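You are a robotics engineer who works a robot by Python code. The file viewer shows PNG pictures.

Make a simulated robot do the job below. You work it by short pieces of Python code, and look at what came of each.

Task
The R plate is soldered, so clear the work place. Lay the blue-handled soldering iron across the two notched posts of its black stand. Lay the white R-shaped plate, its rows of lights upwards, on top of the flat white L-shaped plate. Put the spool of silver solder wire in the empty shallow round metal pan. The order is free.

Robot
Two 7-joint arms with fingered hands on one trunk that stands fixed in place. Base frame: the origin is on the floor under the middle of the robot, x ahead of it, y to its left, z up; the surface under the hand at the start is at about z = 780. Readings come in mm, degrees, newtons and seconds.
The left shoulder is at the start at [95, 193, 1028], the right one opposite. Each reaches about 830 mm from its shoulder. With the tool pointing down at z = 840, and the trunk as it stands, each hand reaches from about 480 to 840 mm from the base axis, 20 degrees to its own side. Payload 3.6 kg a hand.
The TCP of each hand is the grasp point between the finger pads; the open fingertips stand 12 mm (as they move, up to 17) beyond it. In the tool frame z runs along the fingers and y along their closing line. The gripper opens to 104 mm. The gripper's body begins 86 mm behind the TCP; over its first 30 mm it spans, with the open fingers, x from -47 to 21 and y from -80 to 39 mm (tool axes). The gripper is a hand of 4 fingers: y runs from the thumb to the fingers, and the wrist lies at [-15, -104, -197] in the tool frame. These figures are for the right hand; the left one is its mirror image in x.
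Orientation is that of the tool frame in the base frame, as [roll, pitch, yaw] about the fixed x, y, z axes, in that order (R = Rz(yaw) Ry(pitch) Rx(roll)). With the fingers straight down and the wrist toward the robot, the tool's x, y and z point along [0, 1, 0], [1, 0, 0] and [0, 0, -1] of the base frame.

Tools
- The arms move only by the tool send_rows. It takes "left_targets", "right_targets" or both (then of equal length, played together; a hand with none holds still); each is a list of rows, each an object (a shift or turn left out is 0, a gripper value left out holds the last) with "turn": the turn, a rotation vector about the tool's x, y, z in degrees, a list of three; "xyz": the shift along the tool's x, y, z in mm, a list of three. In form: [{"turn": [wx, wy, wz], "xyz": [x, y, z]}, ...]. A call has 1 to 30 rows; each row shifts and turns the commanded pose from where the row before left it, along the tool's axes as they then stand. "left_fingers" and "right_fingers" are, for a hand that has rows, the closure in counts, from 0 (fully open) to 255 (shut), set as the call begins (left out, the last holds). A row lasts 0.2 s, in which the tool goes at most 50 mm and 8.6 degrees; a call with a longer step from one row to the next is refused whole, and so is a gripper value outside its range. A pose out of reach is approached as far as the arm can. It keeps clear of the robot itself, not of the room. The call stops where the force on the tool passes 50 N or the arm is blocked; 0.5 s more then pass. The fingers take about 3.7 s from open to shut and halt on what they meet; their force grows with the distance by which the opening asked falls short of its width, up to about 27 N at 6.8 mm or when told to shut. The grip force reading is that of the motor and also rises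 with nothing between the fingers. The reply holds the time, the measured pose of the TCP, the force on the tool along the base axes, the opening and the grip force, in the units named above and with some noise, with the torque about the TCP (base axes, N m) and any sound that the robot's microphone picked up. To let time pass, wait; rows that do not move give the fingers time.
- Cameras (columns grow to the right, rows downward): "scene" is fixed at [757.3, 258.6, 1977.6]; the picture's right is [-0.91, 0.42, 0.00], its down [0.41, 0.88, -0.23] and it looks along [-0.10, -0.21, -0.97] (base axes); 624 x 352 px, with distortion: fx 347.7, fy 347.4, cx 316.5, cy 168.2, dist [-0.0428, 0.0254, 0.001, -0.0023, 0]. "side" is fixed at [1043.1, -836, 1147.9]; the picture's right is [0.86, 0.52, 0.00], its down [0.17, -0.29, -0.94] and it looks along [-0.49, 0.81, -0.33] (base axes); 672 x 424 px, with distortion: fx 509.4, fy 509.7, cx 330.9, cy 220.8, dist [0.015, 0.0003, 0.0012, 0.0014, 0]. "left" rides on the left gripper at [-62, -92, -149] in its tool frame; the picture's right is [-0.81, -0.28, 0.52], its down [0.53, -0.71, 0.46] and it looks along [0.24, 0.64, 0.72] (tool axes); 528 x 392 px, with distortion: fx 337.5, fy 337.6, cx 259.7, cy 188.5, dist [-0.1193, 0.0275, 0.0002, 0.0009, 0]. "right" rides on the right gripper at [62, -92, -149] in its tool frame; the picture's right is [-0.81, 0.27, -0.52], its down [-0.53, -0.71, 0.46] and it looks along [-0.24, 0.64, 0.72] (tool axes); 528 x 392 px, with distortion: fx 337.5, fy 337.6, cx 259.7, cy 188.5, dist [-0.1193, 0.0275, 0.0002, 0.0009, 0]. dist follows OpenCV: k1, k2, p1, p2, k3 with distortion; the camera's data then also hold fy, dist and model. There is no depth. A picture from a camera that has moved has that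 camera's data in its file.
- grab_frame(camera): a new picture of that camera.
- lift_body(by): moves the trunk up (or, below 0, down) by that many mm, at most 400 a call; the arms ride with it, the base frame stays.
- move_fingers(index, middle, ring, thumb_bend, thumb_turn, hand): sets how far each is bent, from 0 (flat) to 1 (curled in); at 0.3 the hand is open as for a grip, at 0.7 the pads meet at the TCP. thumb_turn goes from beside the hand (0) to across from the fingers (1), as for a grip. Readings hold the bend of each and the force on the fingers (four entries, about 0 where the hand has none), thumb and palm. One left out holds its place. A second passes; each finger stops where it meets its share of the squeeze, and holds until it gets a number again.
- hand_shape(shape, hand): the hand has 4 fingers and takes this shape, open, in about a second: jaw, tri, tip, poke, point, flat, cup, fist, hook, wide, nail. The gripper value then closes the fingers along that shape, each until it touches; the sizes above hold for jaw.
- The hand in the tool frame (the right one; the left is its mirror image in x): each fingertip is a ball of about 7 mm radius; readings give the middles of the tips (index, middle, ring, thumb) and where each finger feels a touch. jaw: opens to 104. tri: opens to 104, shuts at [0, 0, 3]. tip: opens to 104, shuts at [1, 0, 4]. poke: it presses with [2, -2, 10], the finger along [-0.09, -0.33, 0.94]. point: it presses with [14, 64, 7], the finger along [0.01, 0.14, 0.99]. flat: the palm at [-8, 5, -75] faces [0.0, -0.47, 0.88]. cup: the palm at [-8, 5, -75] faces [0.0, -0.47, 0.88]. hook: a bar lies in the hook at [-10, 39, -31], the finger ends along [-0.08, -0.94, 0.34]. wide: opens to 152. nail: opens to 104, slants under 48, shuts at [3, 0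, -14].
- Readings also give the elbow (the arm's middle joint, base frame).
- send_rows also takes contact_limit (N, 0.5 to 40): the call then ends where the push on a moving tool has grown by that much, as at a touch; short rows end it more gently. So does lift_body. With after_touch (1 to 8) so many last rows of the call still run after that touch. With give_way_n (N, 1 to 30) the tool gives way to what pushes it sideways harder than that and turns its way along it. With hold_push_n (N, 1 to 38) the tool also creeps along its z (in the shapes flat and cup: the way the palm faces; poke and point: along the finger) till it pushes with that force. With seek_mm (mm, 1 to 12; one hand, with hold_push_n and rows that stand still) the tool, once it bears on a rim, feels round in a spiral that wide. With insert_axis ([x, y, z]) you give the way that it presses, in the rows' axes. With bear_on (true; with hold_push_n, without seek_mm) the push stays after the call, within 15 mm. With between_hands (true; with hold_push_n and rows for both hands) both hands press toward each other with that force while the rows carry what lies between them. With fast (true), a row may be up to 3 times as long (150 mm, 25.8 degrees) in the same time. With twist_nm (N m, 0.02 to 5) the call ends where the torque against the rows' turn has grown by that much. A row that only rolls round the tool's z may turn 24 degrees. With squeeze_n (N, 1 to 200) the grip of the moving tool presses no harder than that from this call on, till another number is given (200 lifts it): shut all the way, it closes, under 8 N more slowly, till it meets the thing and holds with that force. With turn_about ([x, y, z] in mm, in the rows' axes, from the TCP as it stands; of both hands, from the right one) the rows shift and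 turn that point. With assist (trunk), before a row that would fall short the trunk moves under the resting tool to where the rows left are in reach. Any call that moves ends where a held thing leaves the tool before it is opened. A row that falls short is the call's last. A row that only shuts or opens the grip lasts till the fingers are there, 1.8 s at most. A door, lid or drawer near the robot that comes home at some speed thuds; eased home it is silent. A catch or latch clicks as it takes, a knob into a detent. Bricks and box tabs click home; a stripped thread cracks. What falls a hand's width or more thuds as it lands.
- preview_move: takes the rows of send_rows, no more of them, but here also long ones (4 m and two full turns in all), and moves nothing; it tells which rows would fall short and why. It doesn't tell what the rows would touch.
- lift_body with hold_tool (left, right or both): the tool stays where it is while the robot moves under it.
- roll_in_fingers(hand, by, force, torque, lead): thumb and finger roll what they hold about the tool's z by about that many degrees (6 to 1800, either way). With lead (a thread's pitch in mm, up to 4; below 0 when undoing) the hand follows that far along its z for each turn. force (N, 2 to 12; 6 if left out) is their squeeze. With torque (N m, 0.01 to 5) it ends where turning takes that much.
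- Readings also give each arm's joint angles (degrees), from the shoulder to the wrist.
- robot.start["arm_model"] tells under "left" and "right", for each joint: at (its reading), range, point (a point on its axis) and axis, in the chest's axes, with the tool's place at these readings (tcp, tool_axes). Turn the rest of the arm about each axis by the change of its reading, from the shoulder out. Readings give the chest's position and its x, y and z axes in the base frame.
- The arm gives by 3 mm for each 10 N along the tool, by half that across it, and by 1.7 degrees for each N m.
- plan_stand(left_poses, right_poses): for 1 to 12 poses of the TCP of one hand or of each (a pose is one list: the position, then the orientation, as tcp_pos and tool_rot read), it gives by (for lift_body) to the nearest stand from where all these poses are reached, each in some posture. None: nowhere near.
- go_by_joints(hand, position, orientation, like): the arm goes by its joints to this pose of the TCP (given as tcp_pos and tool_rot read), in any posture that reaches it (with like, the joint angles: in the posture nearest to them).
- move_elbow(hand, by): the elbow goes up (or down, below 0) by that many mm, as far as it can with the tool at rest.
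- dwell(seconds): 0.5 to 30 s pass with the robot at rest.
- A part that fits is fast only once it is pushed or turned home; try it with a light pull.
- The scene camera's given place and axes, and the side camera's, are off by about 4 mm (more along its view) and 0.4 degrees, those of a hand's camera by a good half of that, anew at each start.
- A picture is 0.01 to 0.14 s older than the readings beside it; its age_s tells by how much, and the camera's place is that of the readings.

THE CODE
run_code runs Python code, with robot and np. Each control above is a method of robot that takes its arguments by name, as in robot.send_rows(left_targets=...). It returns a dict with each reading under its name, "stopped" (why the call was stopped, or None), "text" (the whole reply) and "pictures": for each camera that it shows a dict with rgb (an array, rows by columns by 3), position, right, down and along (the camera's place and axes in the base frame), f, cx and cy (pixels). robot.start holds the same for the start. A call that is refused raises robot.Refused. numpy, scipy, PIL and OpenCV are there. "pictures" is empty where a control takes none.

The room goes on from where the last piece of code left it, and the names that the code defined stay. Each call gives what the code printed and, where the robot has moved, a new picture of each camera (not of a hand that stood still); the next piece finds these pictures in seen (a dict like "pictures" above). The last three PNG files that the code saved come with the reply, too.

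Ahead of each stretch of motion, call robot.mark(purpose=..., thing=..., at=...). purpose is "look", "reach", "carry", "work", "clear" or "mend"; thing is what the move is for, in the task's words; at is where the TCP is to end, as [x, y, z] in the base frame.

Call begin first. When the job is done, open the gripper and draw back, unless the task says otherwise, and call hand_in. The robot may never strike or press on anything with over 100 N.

Request:
begin()

```text
The code runs in /workdir/runs/start0.
time: 0.0
left_tcp_pos: [504.4, 259.9, 1080.7]
left_tool_rot: [-180.0, -0.1, 89.9]
left_ft_force: [0.7, 0.1, -0.5]
left_ft_torque: [-0.01, 0.01, -0.01]
left_opening: 103.5
left_grip_force: 0.0
left_shape: jaw
left_bend: [0.3, 0.3, 0.3, 0.3, 0.97]
left_finger forces: [0.1, 0.0, 0.1, 0.1, 0.0, 0.0]
left_fingertips: [[-5.2, 58.0, 2.7], [11.1, 59.7, 3.8], [27.8, 60.1, -0.3], [0.1, -58.4, 2.3]]
left_joint angles: [128.4, 53.0, -39.6, 107.4, 75.4, -115.2, 42.0]
left_elbow: [295.8, 430.7, 1055.1]
right_tcp_pos: [495.7, -174.0, 1040.4]
right_tool_rot: [-180.0, 0.0, 89.9]
right_ft_force: [-0.3, 0.1, 0.7]
right_ft_torque: [0.03, 0.0, -0.02]
right_opening: 103.9
right_grip_force: 0.1
right_shape: jaw
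right_bend: [0.3, 0.3, 0.3, 0.3, 0.97]
right_finger forces: [0.1, 0.0, 0.1, 0.0, 0.1, 0.0]
right_fingertips: [[5.8, 58.1, 2.5], [-10.2, 58.5, 3.7], [-27.8, 58.9, -0.3], [0.2, -58.7, 2.5]]
right_joint angles: [126.5, 45.2, -45.3, 117.0, -106.7, 115.0, -122.0]
right_elbow: [329.9, -399.4, 1047.3]
trunk travel left (down, up): [-255.0, 281.0]
chest position: [78.7, -0.2, 1039.9]
chest axes: [[0.804, -0.0002, -0.5946], [0.0002, 1.0, 0.0], [0.5946, -0.0001, 0.804]]
at 0 s; pictures: scene, right, left, side
```

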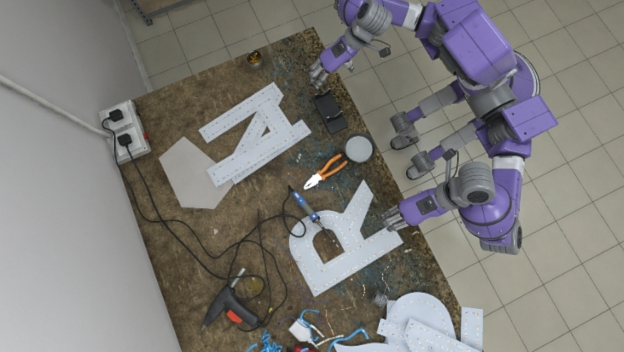

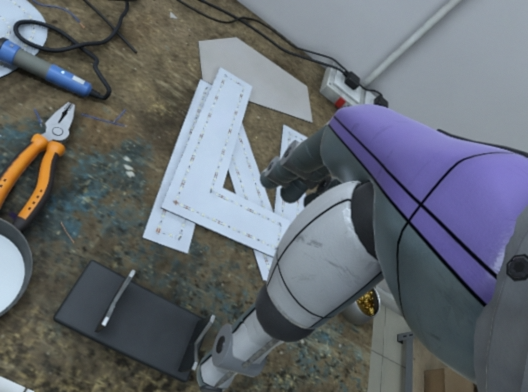

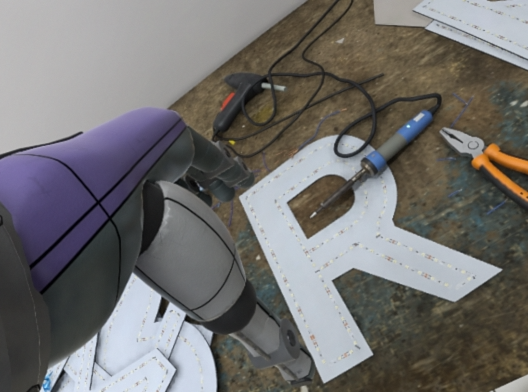

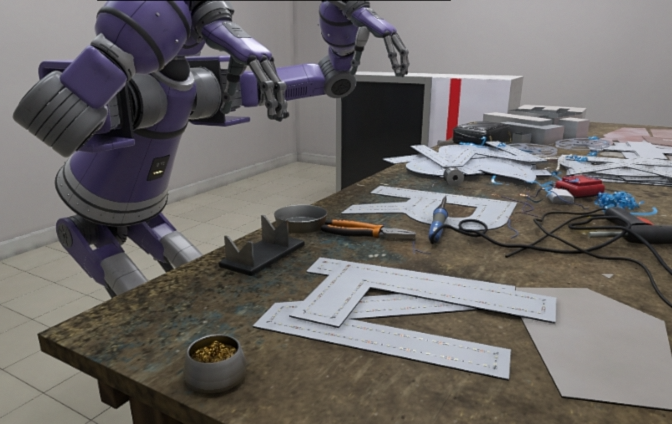

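```python
import cv2, os, json
from PIL import Image
print(robot.start.keys())
P=robot.start['pictures']
for k,v in P.items():
    print(k,{a:b for a,b in v.items() if a!='rgb'})
    Image.fromarray(v['rgb']).save(f'{k}0.png')
print(robot.start['arm_model'])
def crop(p,box,s,name,grid=None):
    im=p['rgb'] if isinstance(p,dict) else p
    x0,y0,x1,y1=box
    c=cv2.resize(im[y0:y1,x0:x1],None,fx=s,fy=s,interpolation=cv2.INTER_CUBIC)
    if grid:
        c=c.copy()
        for x in range((x0//grid+1)*grid,x1,grid):
            X=int((x-x0+0.5)*s); cv2.line(c,(X,0),(X,8),(255,255,0),1); cv2.putText(c,str(x),(X-12,20),0,0.4,(255,255,0),1)
        for y in range((y0//grid+1)*grid,y1,grid):
            Y=int((y-y0+0.5)*s); cv2.line(c,(0,Y),(8,Y),(255,255,0),1); cv2.putText(c,str(y),(10,Y+4),0,0.4,(255,255,0),1)
    Image.fromarray(c).save(name)
crop(P['scene'],(140,20,500,352),3,'a.png',20)
crop(P['side'],(180,100,672,424),3,'b.png',20)
```

```text
dict_keys(['stopped', 'text', 'time', 'left_tcp_pos', 'left_tool_rot', 'left_ft_force', 'left_ft_torque', 'left_opening', 'left_grip_force', 'left_shape', 'left_bend', 'left_finger forces', 'left_fingertips', 'left_joint angles', 'left_elbow', 'right_tcp_pos', 'right_tool_rot', 'right_ft_force', 'right_ft_torque', 'right_opening', 'right_grip_force', 'right_shape', 'right_bend', 'right_finger forces', 'right_fingertips', 'right_joint angles', 'right_elbow', 'trunk travel left (down, up)', 'chest position', 'chest axes', 'pictures', 'arm_model'])
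scene {'position': array([ 757.3,  258.6, 1977.6]), 'right': array([-0.9092,  0.4163,  0.    ]), 'down': array([ 0.4051,  0.8847, -0.2307]), 'along': array([-0.096 , -0.2098, -0.973 ]), 'f': 347.7, 'cx': 316.5, 'cy': 168.2, 'fy': 347.4, 'dist': array([-0.0428,  0.0254,  0.001 , -0.0023,  0.    ]), 'model': 'radial', 'age_s': 0.096}
right {'position': array([ 403.6, -113.3, 1190.2]), 'right': array([ 0.274 , -0.8102,  0.5181]), 'down': array([-0.7126, -0.5328, -0.4563]), 'along': array([ 0.6458, -0.2443, -0.7234]), 'f': 337.5, 'cx': 259.7, 'cy': 188.5, 'fy': 337.6, 'dist': array([-0.1193,  0.0275,  0.0002,  0.0009,  0.    ]), 'model': 'radial', 'age_s': 0.119}
left {'position': array([ 411.2,  197.9, 1230.3]), 'right': array([-0.2761, -0.8102, -0.517 ]), 'down': array([-0.7131,  0.5333, -0.4551]), 'along': array([ 0.6445,  0.243 , -0.7249]), 'f': 337.5, 'cx': 259.7, 'cy': 188.5, 'fy': 337.6, 'dist': array([-0.1193,  0.0275,  0.0002,  0.0009,  0.    ]), 'model': 'radial', 'age_s': 0.111}
side {'position': array([1043.1, -836. , 1147.9]), 'right': array([0.8558, 0.5172, 0.    ]), 'down': array([ 0.1726, -0.2856, -0.9427]), 'along': array([-0.4876,  0.8068, -0.3337]), 'f': 509.4, 'cx': 330.9, 'cy': 220.8, 'fy': 509.7, 'dist': array([0.015 , 0.0003, 0.0012, 0.0014, 0.    ]), 'model': 'radial', 'age_s': 0.111}
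{'left': {'at': [128.42, 53.02, -39.65, 107.4, 75.37, -115.17, 42.0], 'range': [[-66.0, 170.0], [-23.0, 147.0], [-147.0, 147.0], [2.0, 144.0], [-164.0, 164.0], [-115.0, 115.0], [-172.0, 172.0]], 'point': [[20.0, 124.6, 0.0], [20.0, 192.6, 0.0], [64.1, 267.4, 35.0], [164.7, 430.6, 143.5], [157.2, 393.7, 232.5], [114.8, 275.2, 382.5], [167.5, 275.2, 366.9]], 'axis': [[0.0, -1.0, 0.0], [-0.6215, 0.0, 0.7834], [-0.4713, -0.7988, -0.3739], [0.8784, -0.4632, -0.1176], [0.2165, 0.6052, -0.7661], [-0.1904, -0.7435, -0.6411], [-0.9587, 0.0003, 0.2843]], 'slides': [False, False, False, False, False, False, False], 'tcp': [316.0, 260.1, 286.0], 'tool_axes': [[0.0002, 1.0, -0.0005], [0.8041, 0.0001, 0.5945], [0.5945, -0.0005, -0.8041]]}, 'right': {'at': [126.5, 45.17, -45.34, 117.03, -106.72, 114.99, -121.95], 'range': [[-66.0, 170.0], [-23.0, 147.0], [-147.0, 147.0], [2.0, 144.0], [-164.0, 164.0], [-115.0, 115.0], [-172.0, 172.0]], 'point': [[20.0, -124.6, 0.0], [20.0, -192.6, 0.0], [73.0, -259.0, 39.2], [196.4, -399.3, 156.1], [186.2, -340.2, 231.9], [133.6, -189.6, 345.5], [186.4, -189.6, 329.8]], 'axis': [[0.0, -1.0, 0.0], [0.5948, 0.0, -0.8039], [0.5667, -0.7092, 0.4193], [-0.8238, -0.4955, 0.2753], [-0.2687, 0.769, 0.5801], [-0.2409, 0.5294, -0.8134], [0.9588, -0.0001, -0.2841]], 'slides': [False, False, False, False, False, False, False], 'tcp': [334.9, -174.6, 249.0], 'tool_axes': [[0.0002, 1.0, 0.0002], [0.8039, -0.0003, 0.5948], [0.5948, 0.0, -0.8039]]}}
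at 0 s; pictures: side0.png, a.png, b.png
```

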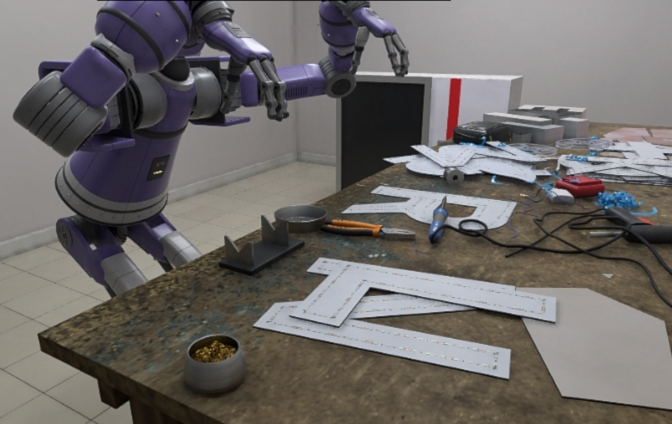

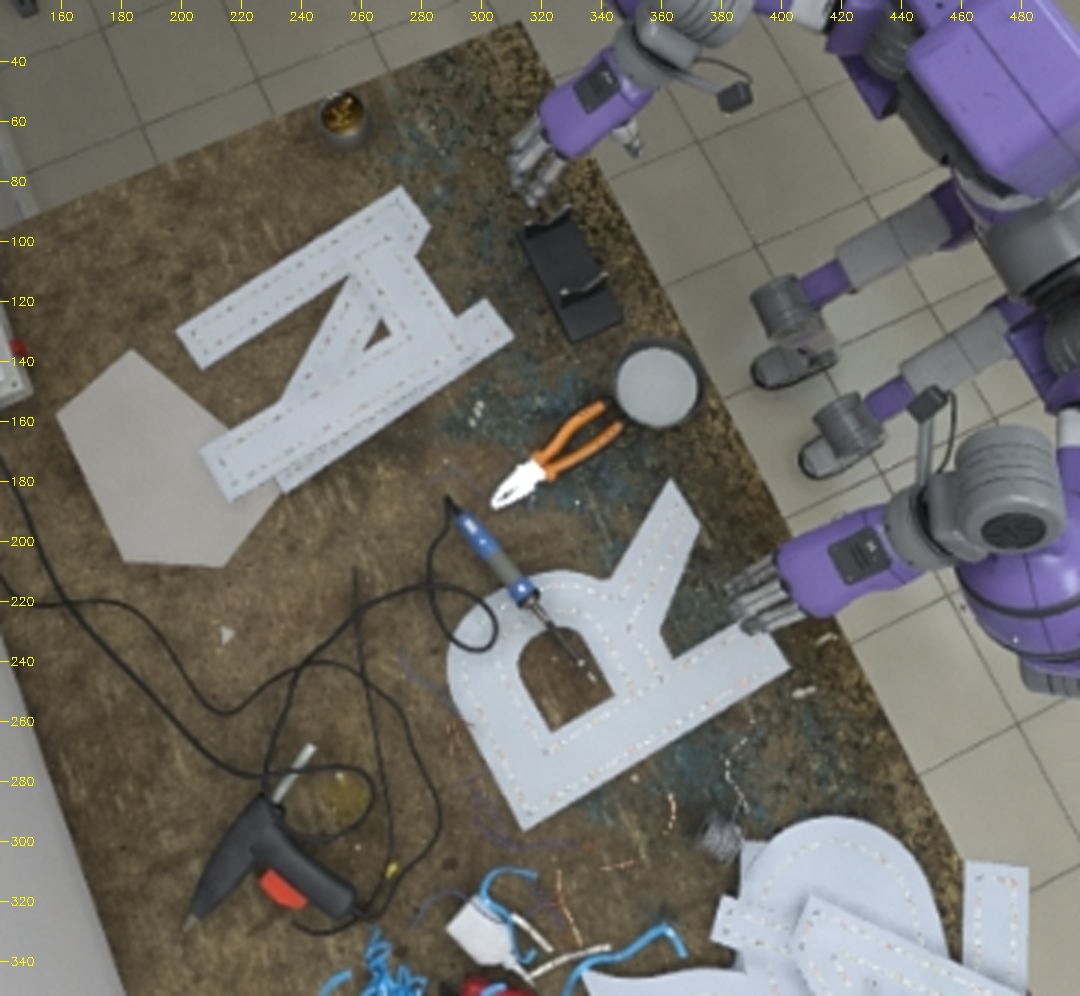

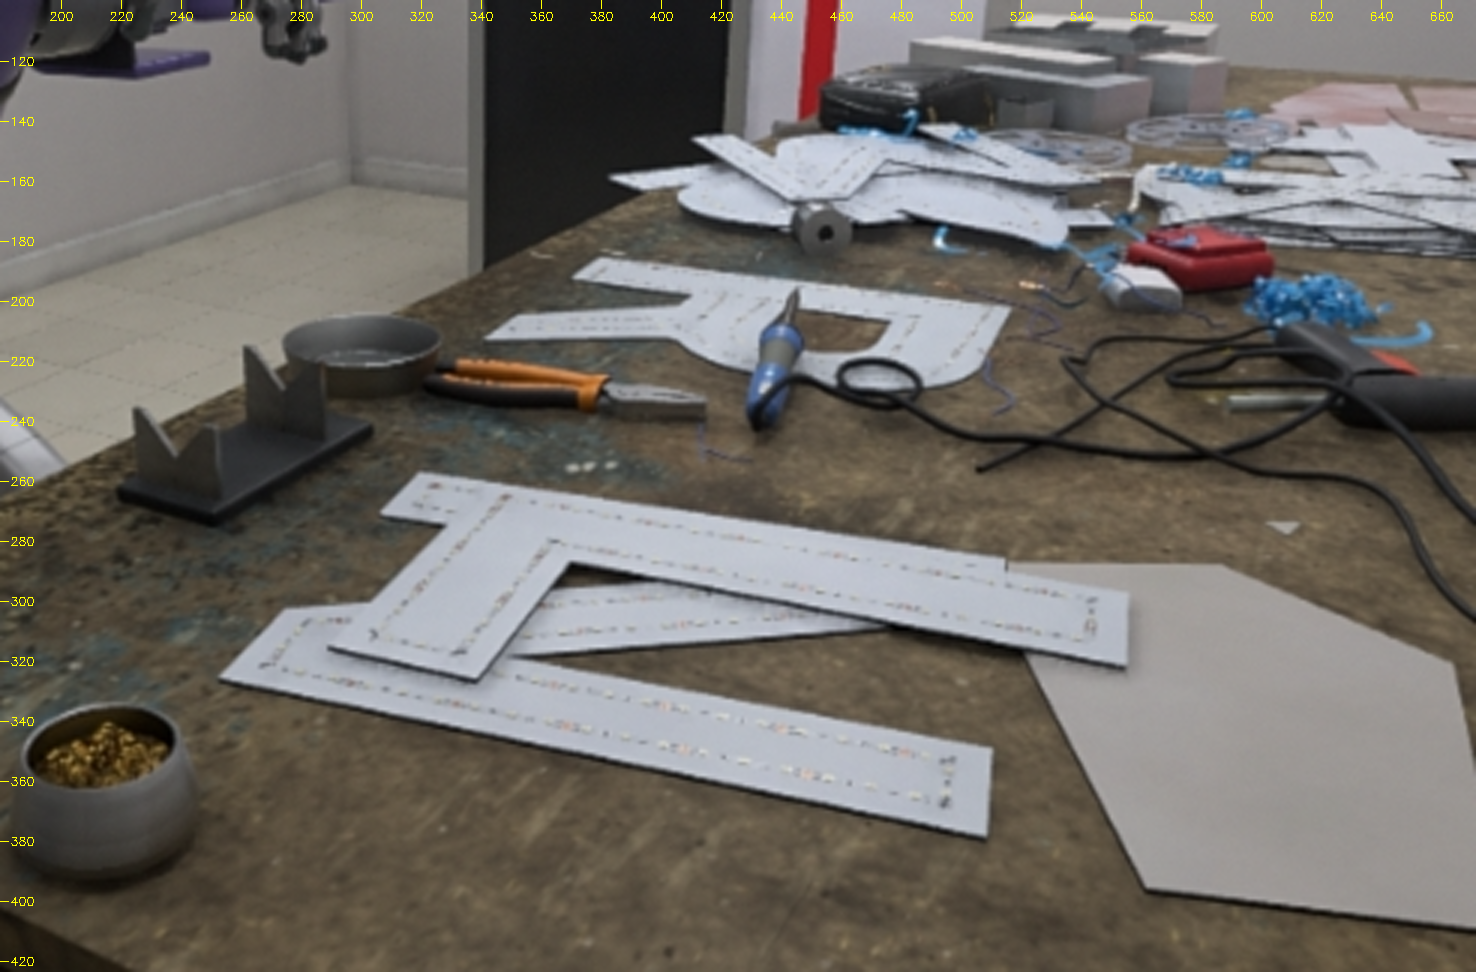

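```python
from scipy.spatial.transform import Rotation as Rot
def K(p): return np.array([[p['f'],0,p['cx']],[0,p.get('fy',p['f']),p['cy']],[0,0,1.]])
def RC(p): return np.array([p['right'],p['down'],p['along']],float)
def proj(p,X):
    X=np.atleast_2d(np.array(X,float)); c=(X-p['position'])@RC(p).T
    x=c[:,0]/c[:,2]; y=c[:,1]/c[:,2]; k1,k2,p1,p2,k3=p['dist']; r2=x*x+y*y
    d=1+k1*r2+k2*r2**2+k3*r2**3
    xd=x*d+2*p1*x*y+p2*(r2+2*x*x); yd=y*d+p1*(r2+2*y*y)+2*p2*x*y
    return np.stack([p['f']*xd+p['cx'],p['fy']*yd+p['cy']],1)
def ray(p,uv):
    u=cv2.undistortPointsIter(np.array([[uv]],float),K(p),np.array(p['dist'],float),None,None,(3,50,1e-9))[0,0]
    d=RC(p).T@np.array([u[0],u[1],1.]); return d/np.linalg.norm(d)
def onz(p,uv,z):
    d=ray(p,uv); t=(z-p['position'][2])/d[2]; return p['position']+t*d
def tri(obs):
    A=np.zeros((3,3));b=np.zeros(3)
    for p,uv in obs:
        d=ray(p,uv);M=np.eye(3)-np.outer(d,d);A+=M;b+=M@p['position']
    X=np.linalg.solve(A,b)
    return X.round(1),[ (proj(p,X)[0]-uv).round(1) for p,uv in obs]
def grab(cam,n=8):
    ps=[robot.grab_frame(camera=cam)['pictures'][cam] for i in range(n)]
    p=dict(ps[-1]); p['rgb']=np.mean([q['rgb'].astype(float) for q in ps],0).round().astype(np.uint8)
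    for k in ['position','right','down','along']: p[k]=np.mean([q[k] for q in ps],0)
    return p
def ortho(p,xr,yr,z,s,name,grid=50):
    # image: up = +x, left = +y
    xs=np.arange(xr[1],xr[0],-1/s); ys=np.arange(yr[1],yr[0],-1/s)
    Y,X=np.meshgrid(ys,xs)
    uv=proj(p,np.stack([X.ravel(),Y.ravel(),np.full(X.size,z)],1)).astype(np.float32)
    im=cv2.remap(p['rgb'],uv[:,0].reshape(X.shape),uv[:,1].reshape(X.shape),cv2.INTER_CUBIC)
    o=im.copy()
    for x in range(int(np.ceil(xr[0]/grid)*grid),int(xr[1]),grid):
        r=int(round((xr[1]-x)*s)); cv2.line(o,(0,r),(o.shape[1],r),(0,255,255),1)
    for y in range(int(np.ceil(yr[0]/grid)*grid),int(yr[1]),grid):
        c=int(round((yr[1]-y)*s)); cv2.line(o,(c,0),(c,o.shape[0]),(0,255,255),1)
    im=cv2.addWeighted(im,0.75,o,0.25,0)
    for x in range(int(np.ceil(xr[0]/grid)*grid),int(xr[1]),grid):
        cv2.putText(im,str(x),(2,int((xr[1]-x)*s)-2),0,0.4,(255,255,0),1)
    for y in range(int(np.ceil(yr[0]/grid)*grid),int(yr[1]),grid):
        cv2.putText(im,str(y),(int((yr[1]-y)*s)+2,12),0,0.4,(255,255,0),1)
    if name: Image.fromarray(im).save(name)
    return im
A0={c:grab(c) for c in ['scene','side','left','right']}
ortho(A0['scene'],(350,1250),(-550,700),780,1,'a.png')
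ortho(A0['left'],(400,900),(-100,500),780,2,'b.png')
ortho(A0['right'],(350,1000),(-500,200),780,1.6,'c.png')
```

```text
at 0 s; pictures: a.png, b.png, c.png
```

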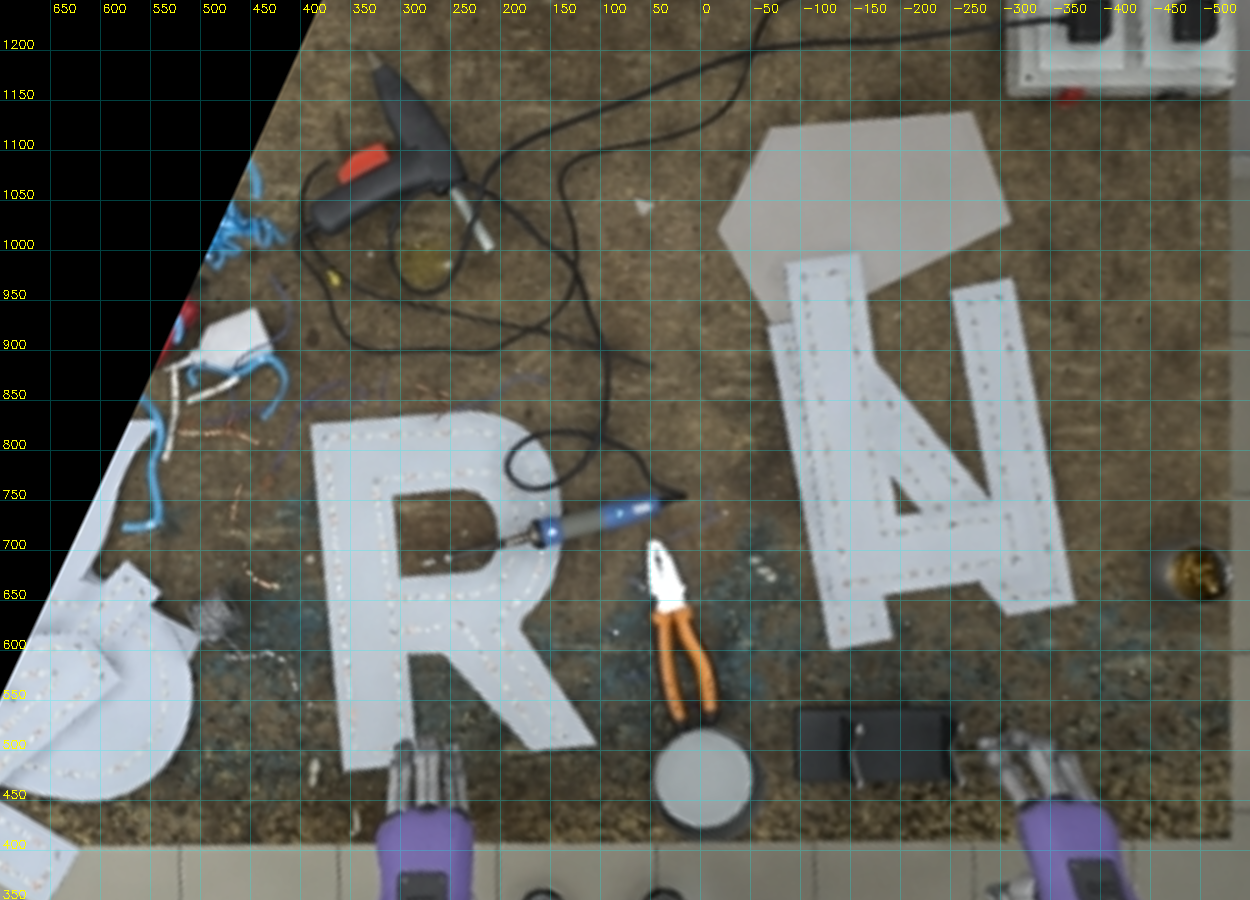

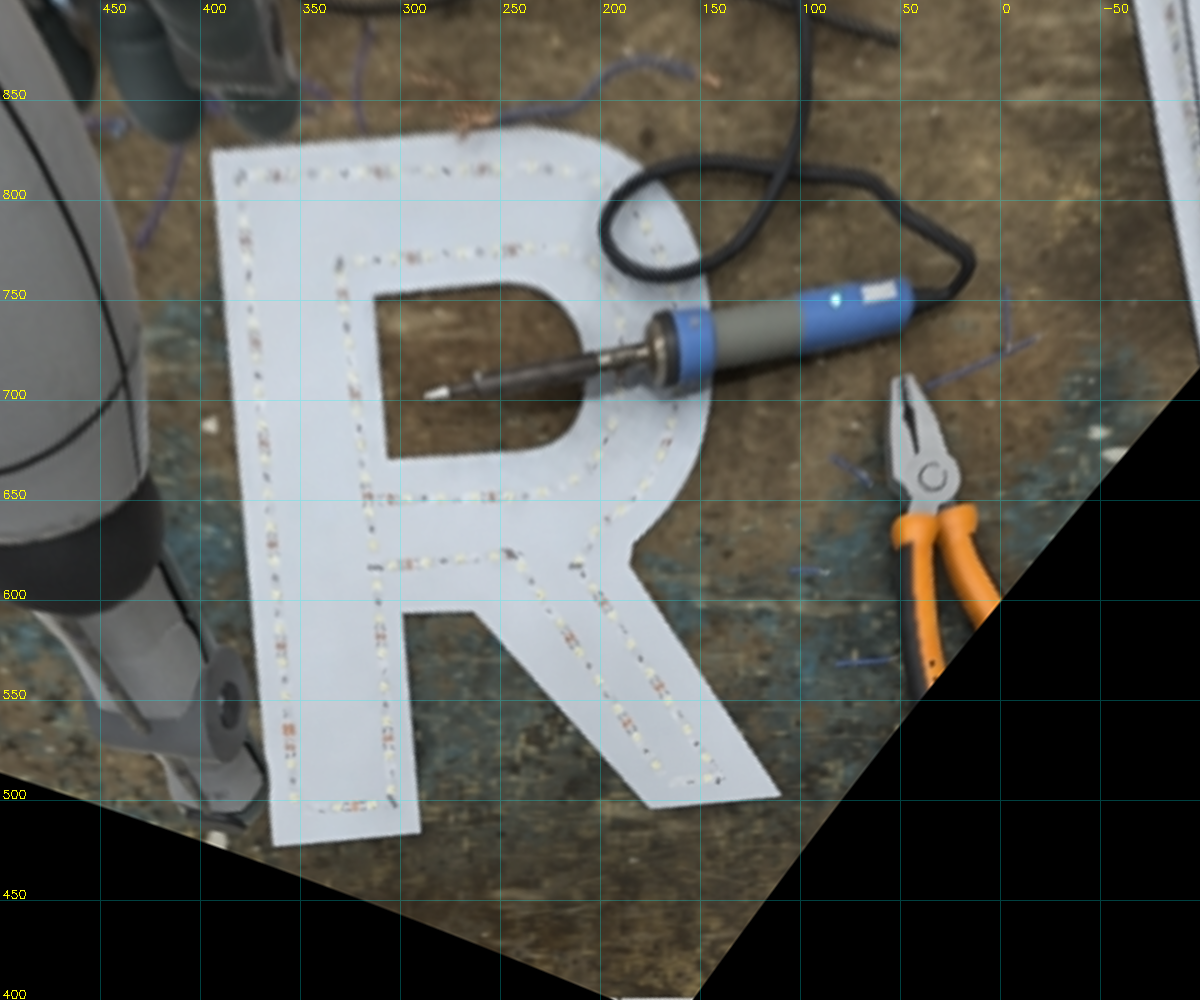

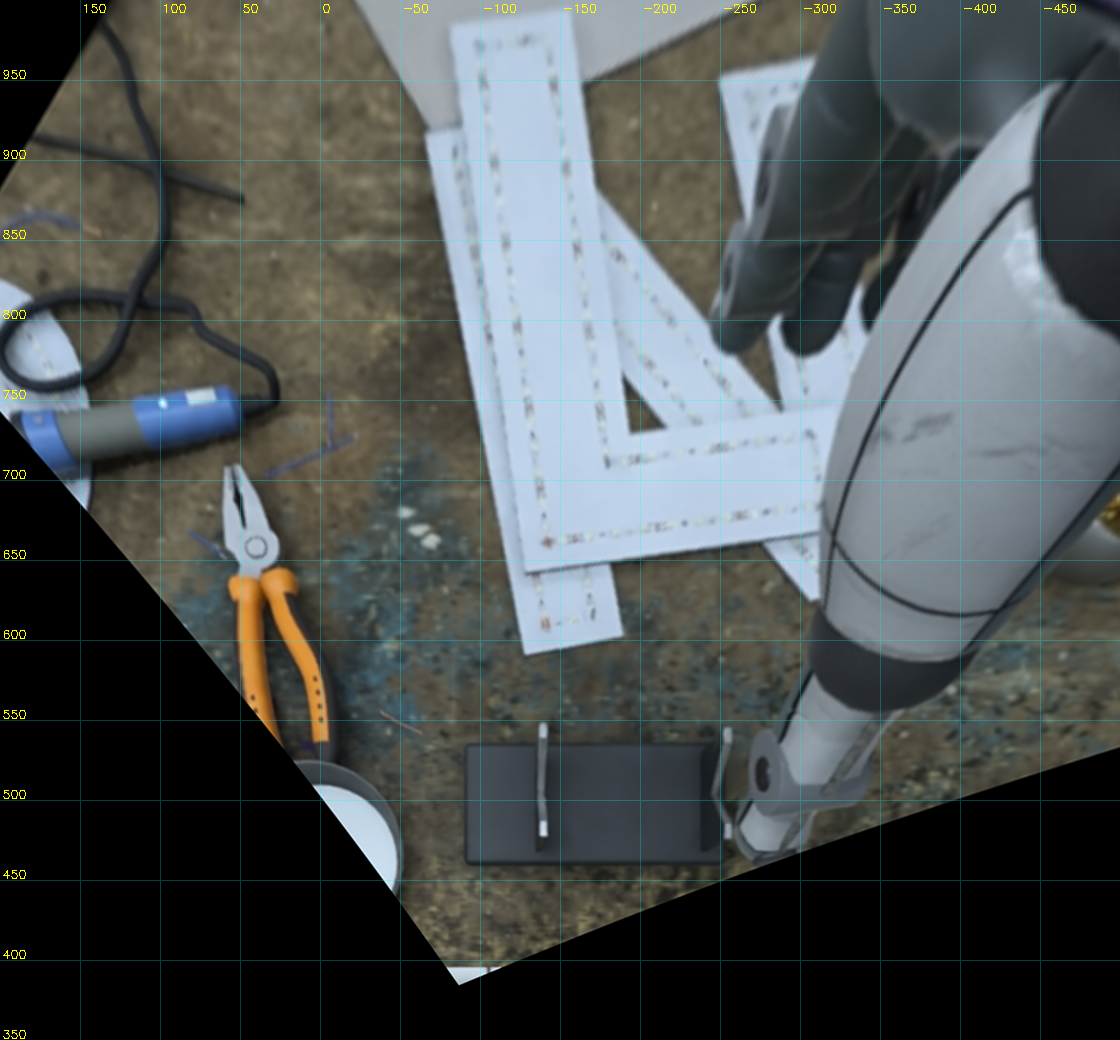

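```python
crop(A0['side'],(205,190,345,290),9,'a.png',10)
crop(A0['right'],(40,240,230,392),7,'b.png',10)
crop(A0['side'],(400,150,530,260),9,'c.png',10)
```

```text
at 0 s; pictures: a.png, b.png, c.png
```

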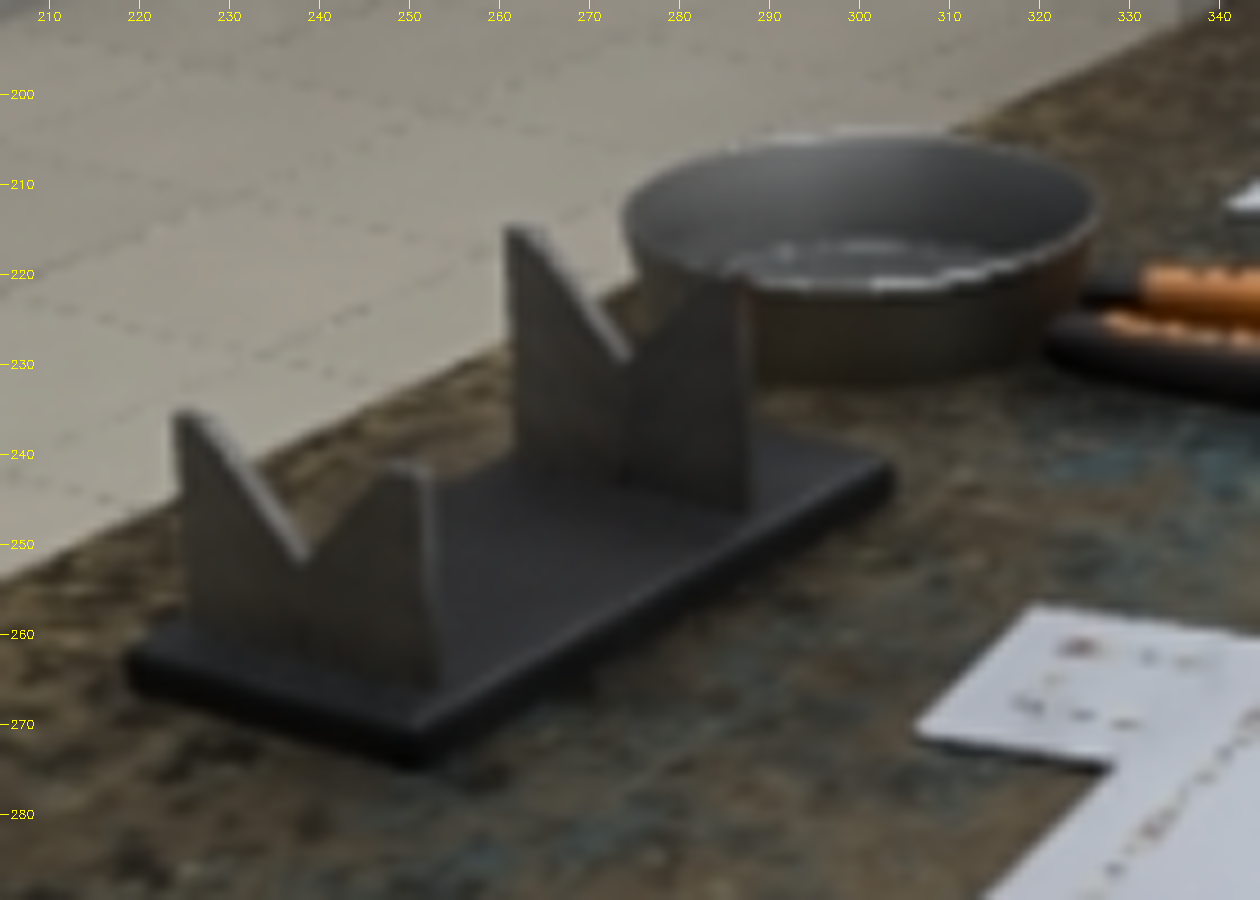

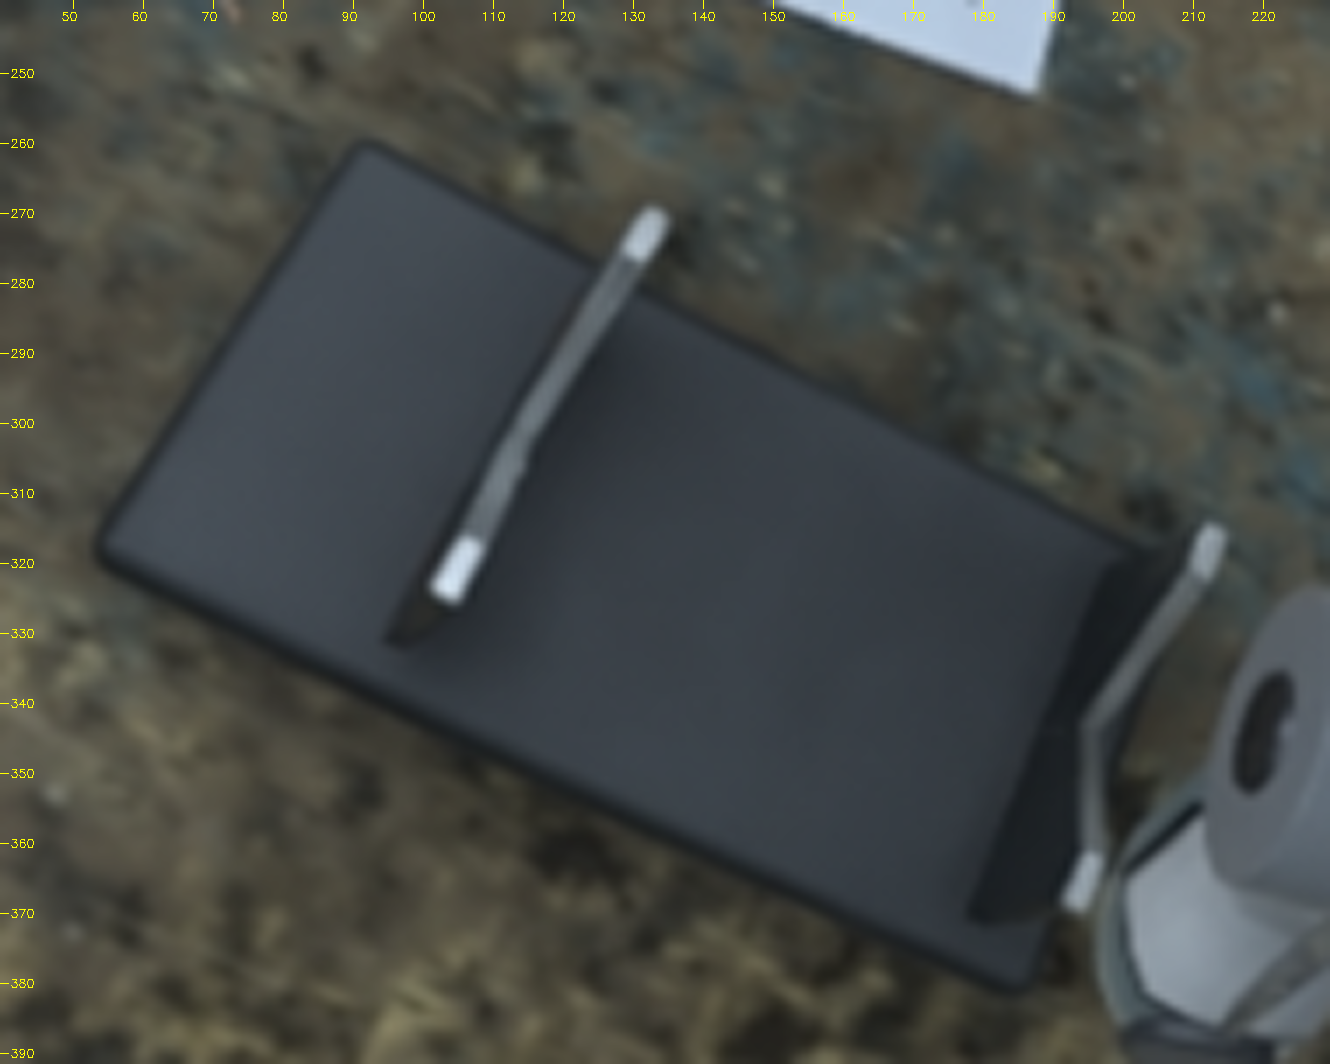

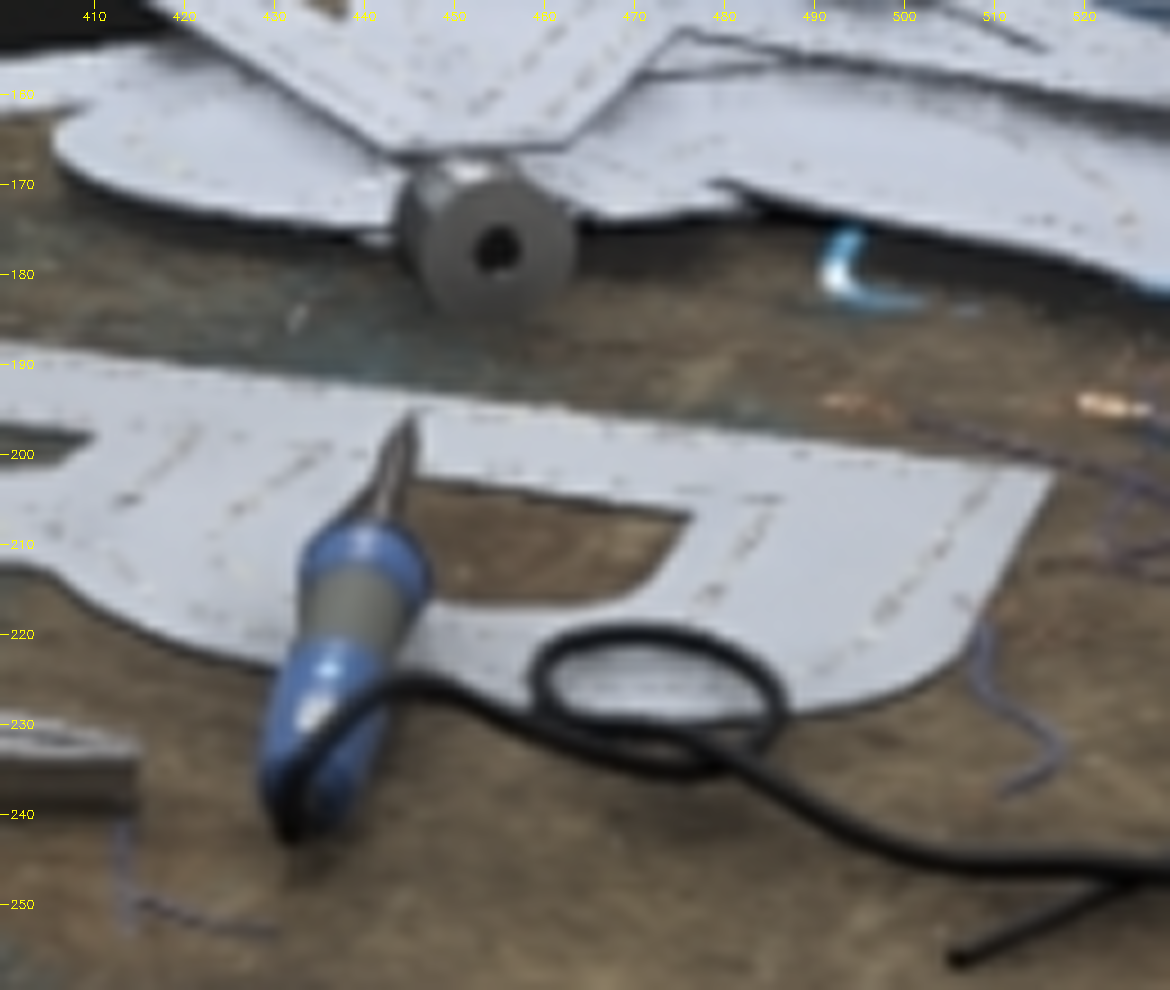

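```python
crop(A0['left'],(290,70,470,230),7,'a.png',10)
crop(A0['right'],(0,0,160,130),7,'b.png',10)
crop(A0['scene'],(350,270,420,330),14,'c.png',10)
```

```text
at 0 s; pictures: a.png, b.png, c.png
```

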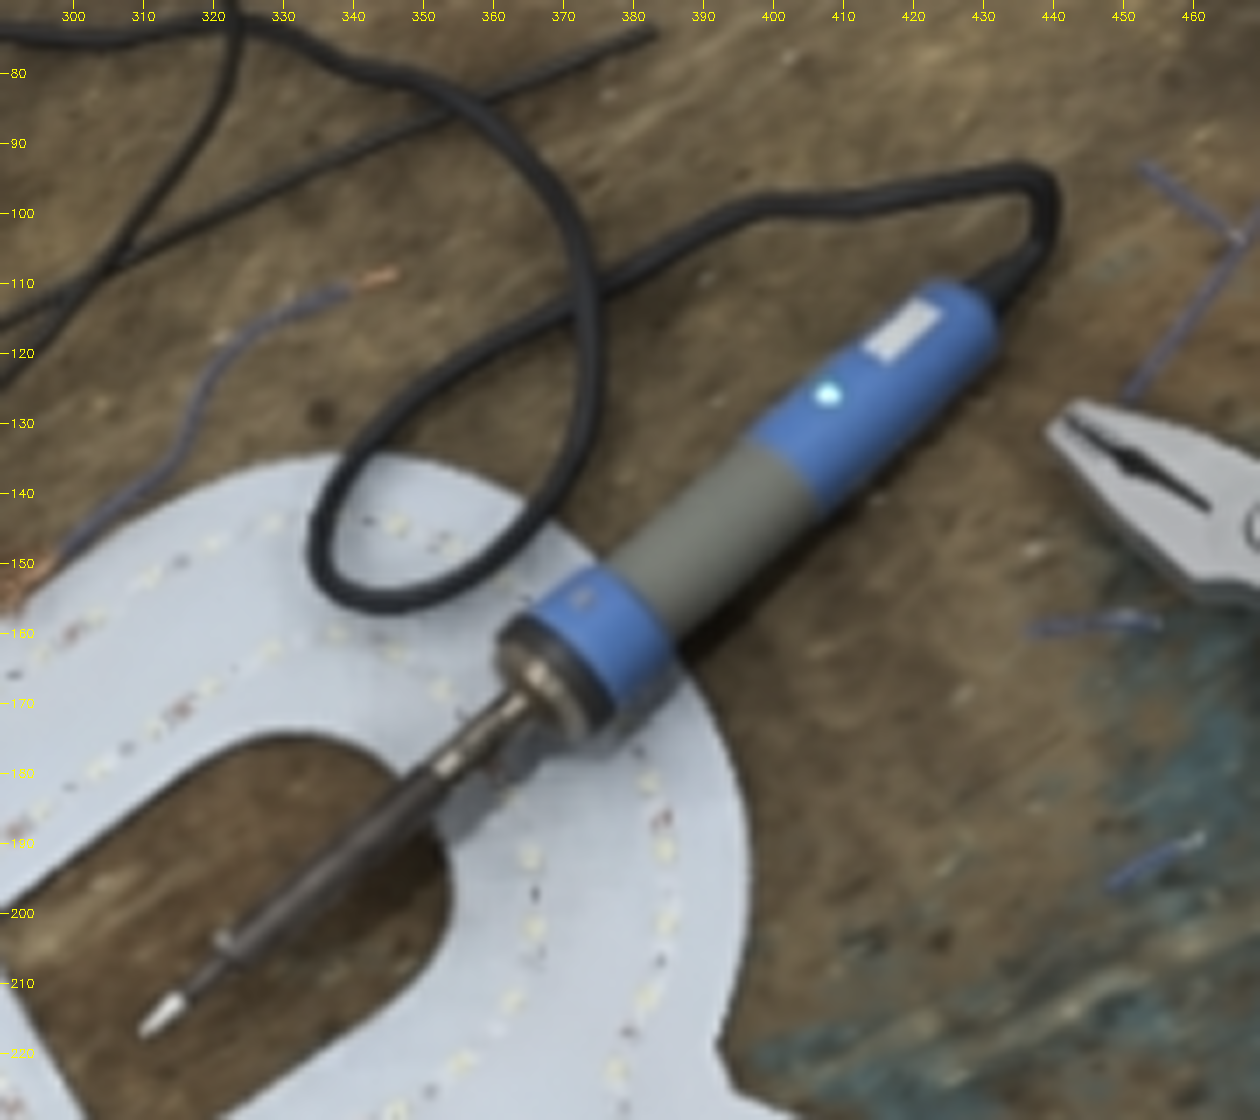

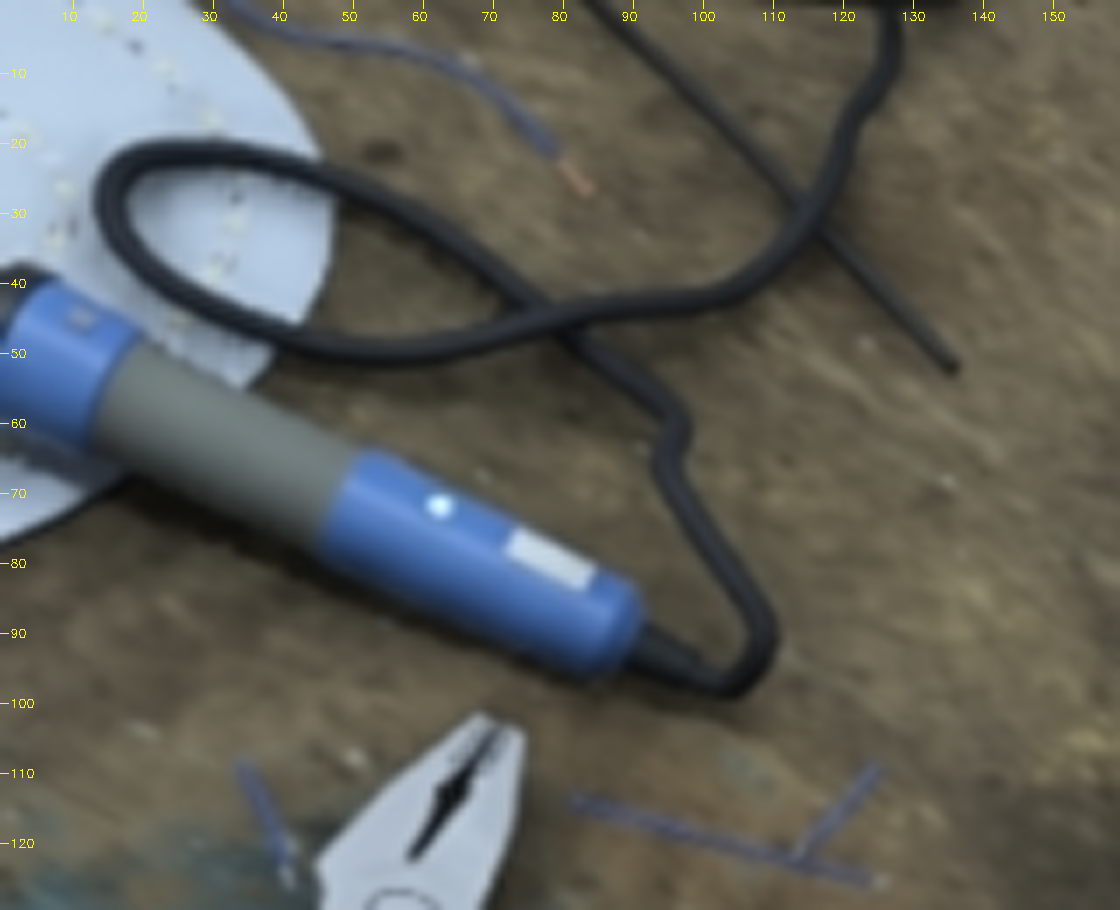

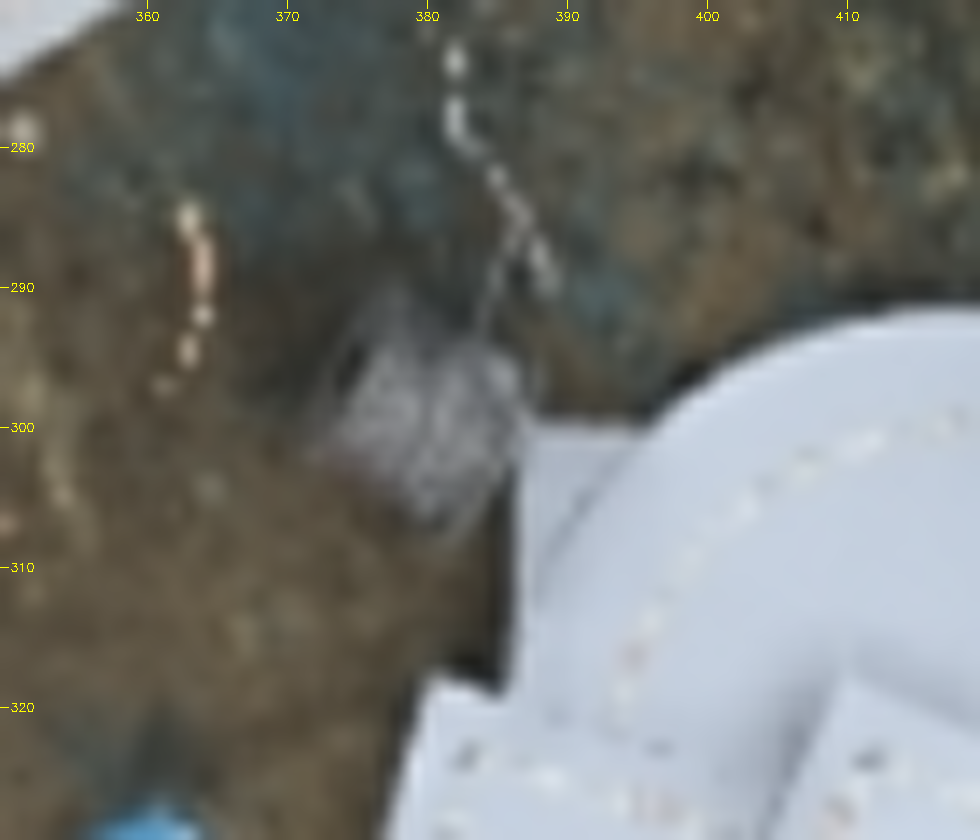

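```python
S,D,L,Rr=A0['scene'],A0['side'],A0['left'],A0['right']
print('post1 far top',tri([(D,(286,220.3)),(Rr,(131.8,273))]))
print('post1 near top',tri([(D,(263,215.2)),(Rr,(104.8,321))]))
print('post1 notch',tri([(D,(274.3,229.5)),(Rr,(114,302.5))]))
print('post2 far top',tri([(D,(249.8,241.3)),(Rr,(212.3,318.3))]))
print('post2 near top',tri([(D,(226,235.7)),(Rr,(194,365.3))]))
print('post2 notch',tri([(D,(238.3,251.7)),(Rr,(195.5,344))]))
print('led',tri([(D,(436,223.8)),(Rr,(62.5,71.7)),(L,(407.9,125.9))]))
print('label',tri([(D,(434.5,228.5)),(Rr,(78.4,79.5)),(L,(418.4,116.8))]))
print('tip',tri([(D,(445.3,195)),(L,(309.6,217.2))]))
print('spool face',tri([(D,(454.6,177)),(S,(374.5,296))]))
print('wire end',tri([(D,(505.8,256.2)),(Rr,(136,52)),(L,(383,74.3))]))
crop(S,(280,170,410,305),8,'a.png',10)
crop(S,(190,70,380,195),7,'b.png',10)
crop(L,(220,120,520,392),4,'c.png',10)
```

```text
post1 far top (array([ 523.6, -134.9,  841.1]), [array([-0.4,  0.1]), array([-0.1, -0.8])])
post1 near top (array([ 470.9, -134.9,  841.7]), [array([-0.5,  0.1]), array([-0.1, -0.9])])
post1 notch (array([ 495.7, -135.1,  818. ]), [array([-0.7,  0.1]), array([-0.2, -1.2])])
post2 far top (array([ 522.9, -235.6,  834.8]), [array([-0.3,  0. ]), array([-0.1, -0.5])])
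post2 near top (array([ 470.9, -235.4,  834.3]), [array([-0.2, -0. ]), array([-0.1, -0.3])])
post2 notch (array([ 496.5, -236.1,  810.6]), [array([-0.4,  0. ]), array([-0.1, -0.5])])
led (array([729.7,  87.5, 804.2]), [array([0.4, 0.1]), array([-0.2, -1.2]), array([1.4, 0.5])])
label (array([735.1,  66. , 802. ]), [array([0.6, 0.2]), array([-0.5, -1.1]), array([1.7, 0.3])])
tip (array([681.7, 281.5, 808.2]), [array([ 0.7, -0.4]), array([1.1, 0.7])])
spool face (array([644.7, 465.9, 804.1]), [array([1.1, 0.1]), array([ 0.6, -0.6])])
wire end (array([876. ,  50.1, 781. ]), [array([0.5, 0.2]), array([-0.7, -0.8]), array([ 1.1, -0.2])])
at 0 s; pictures: a.png, b.png, c.png
```

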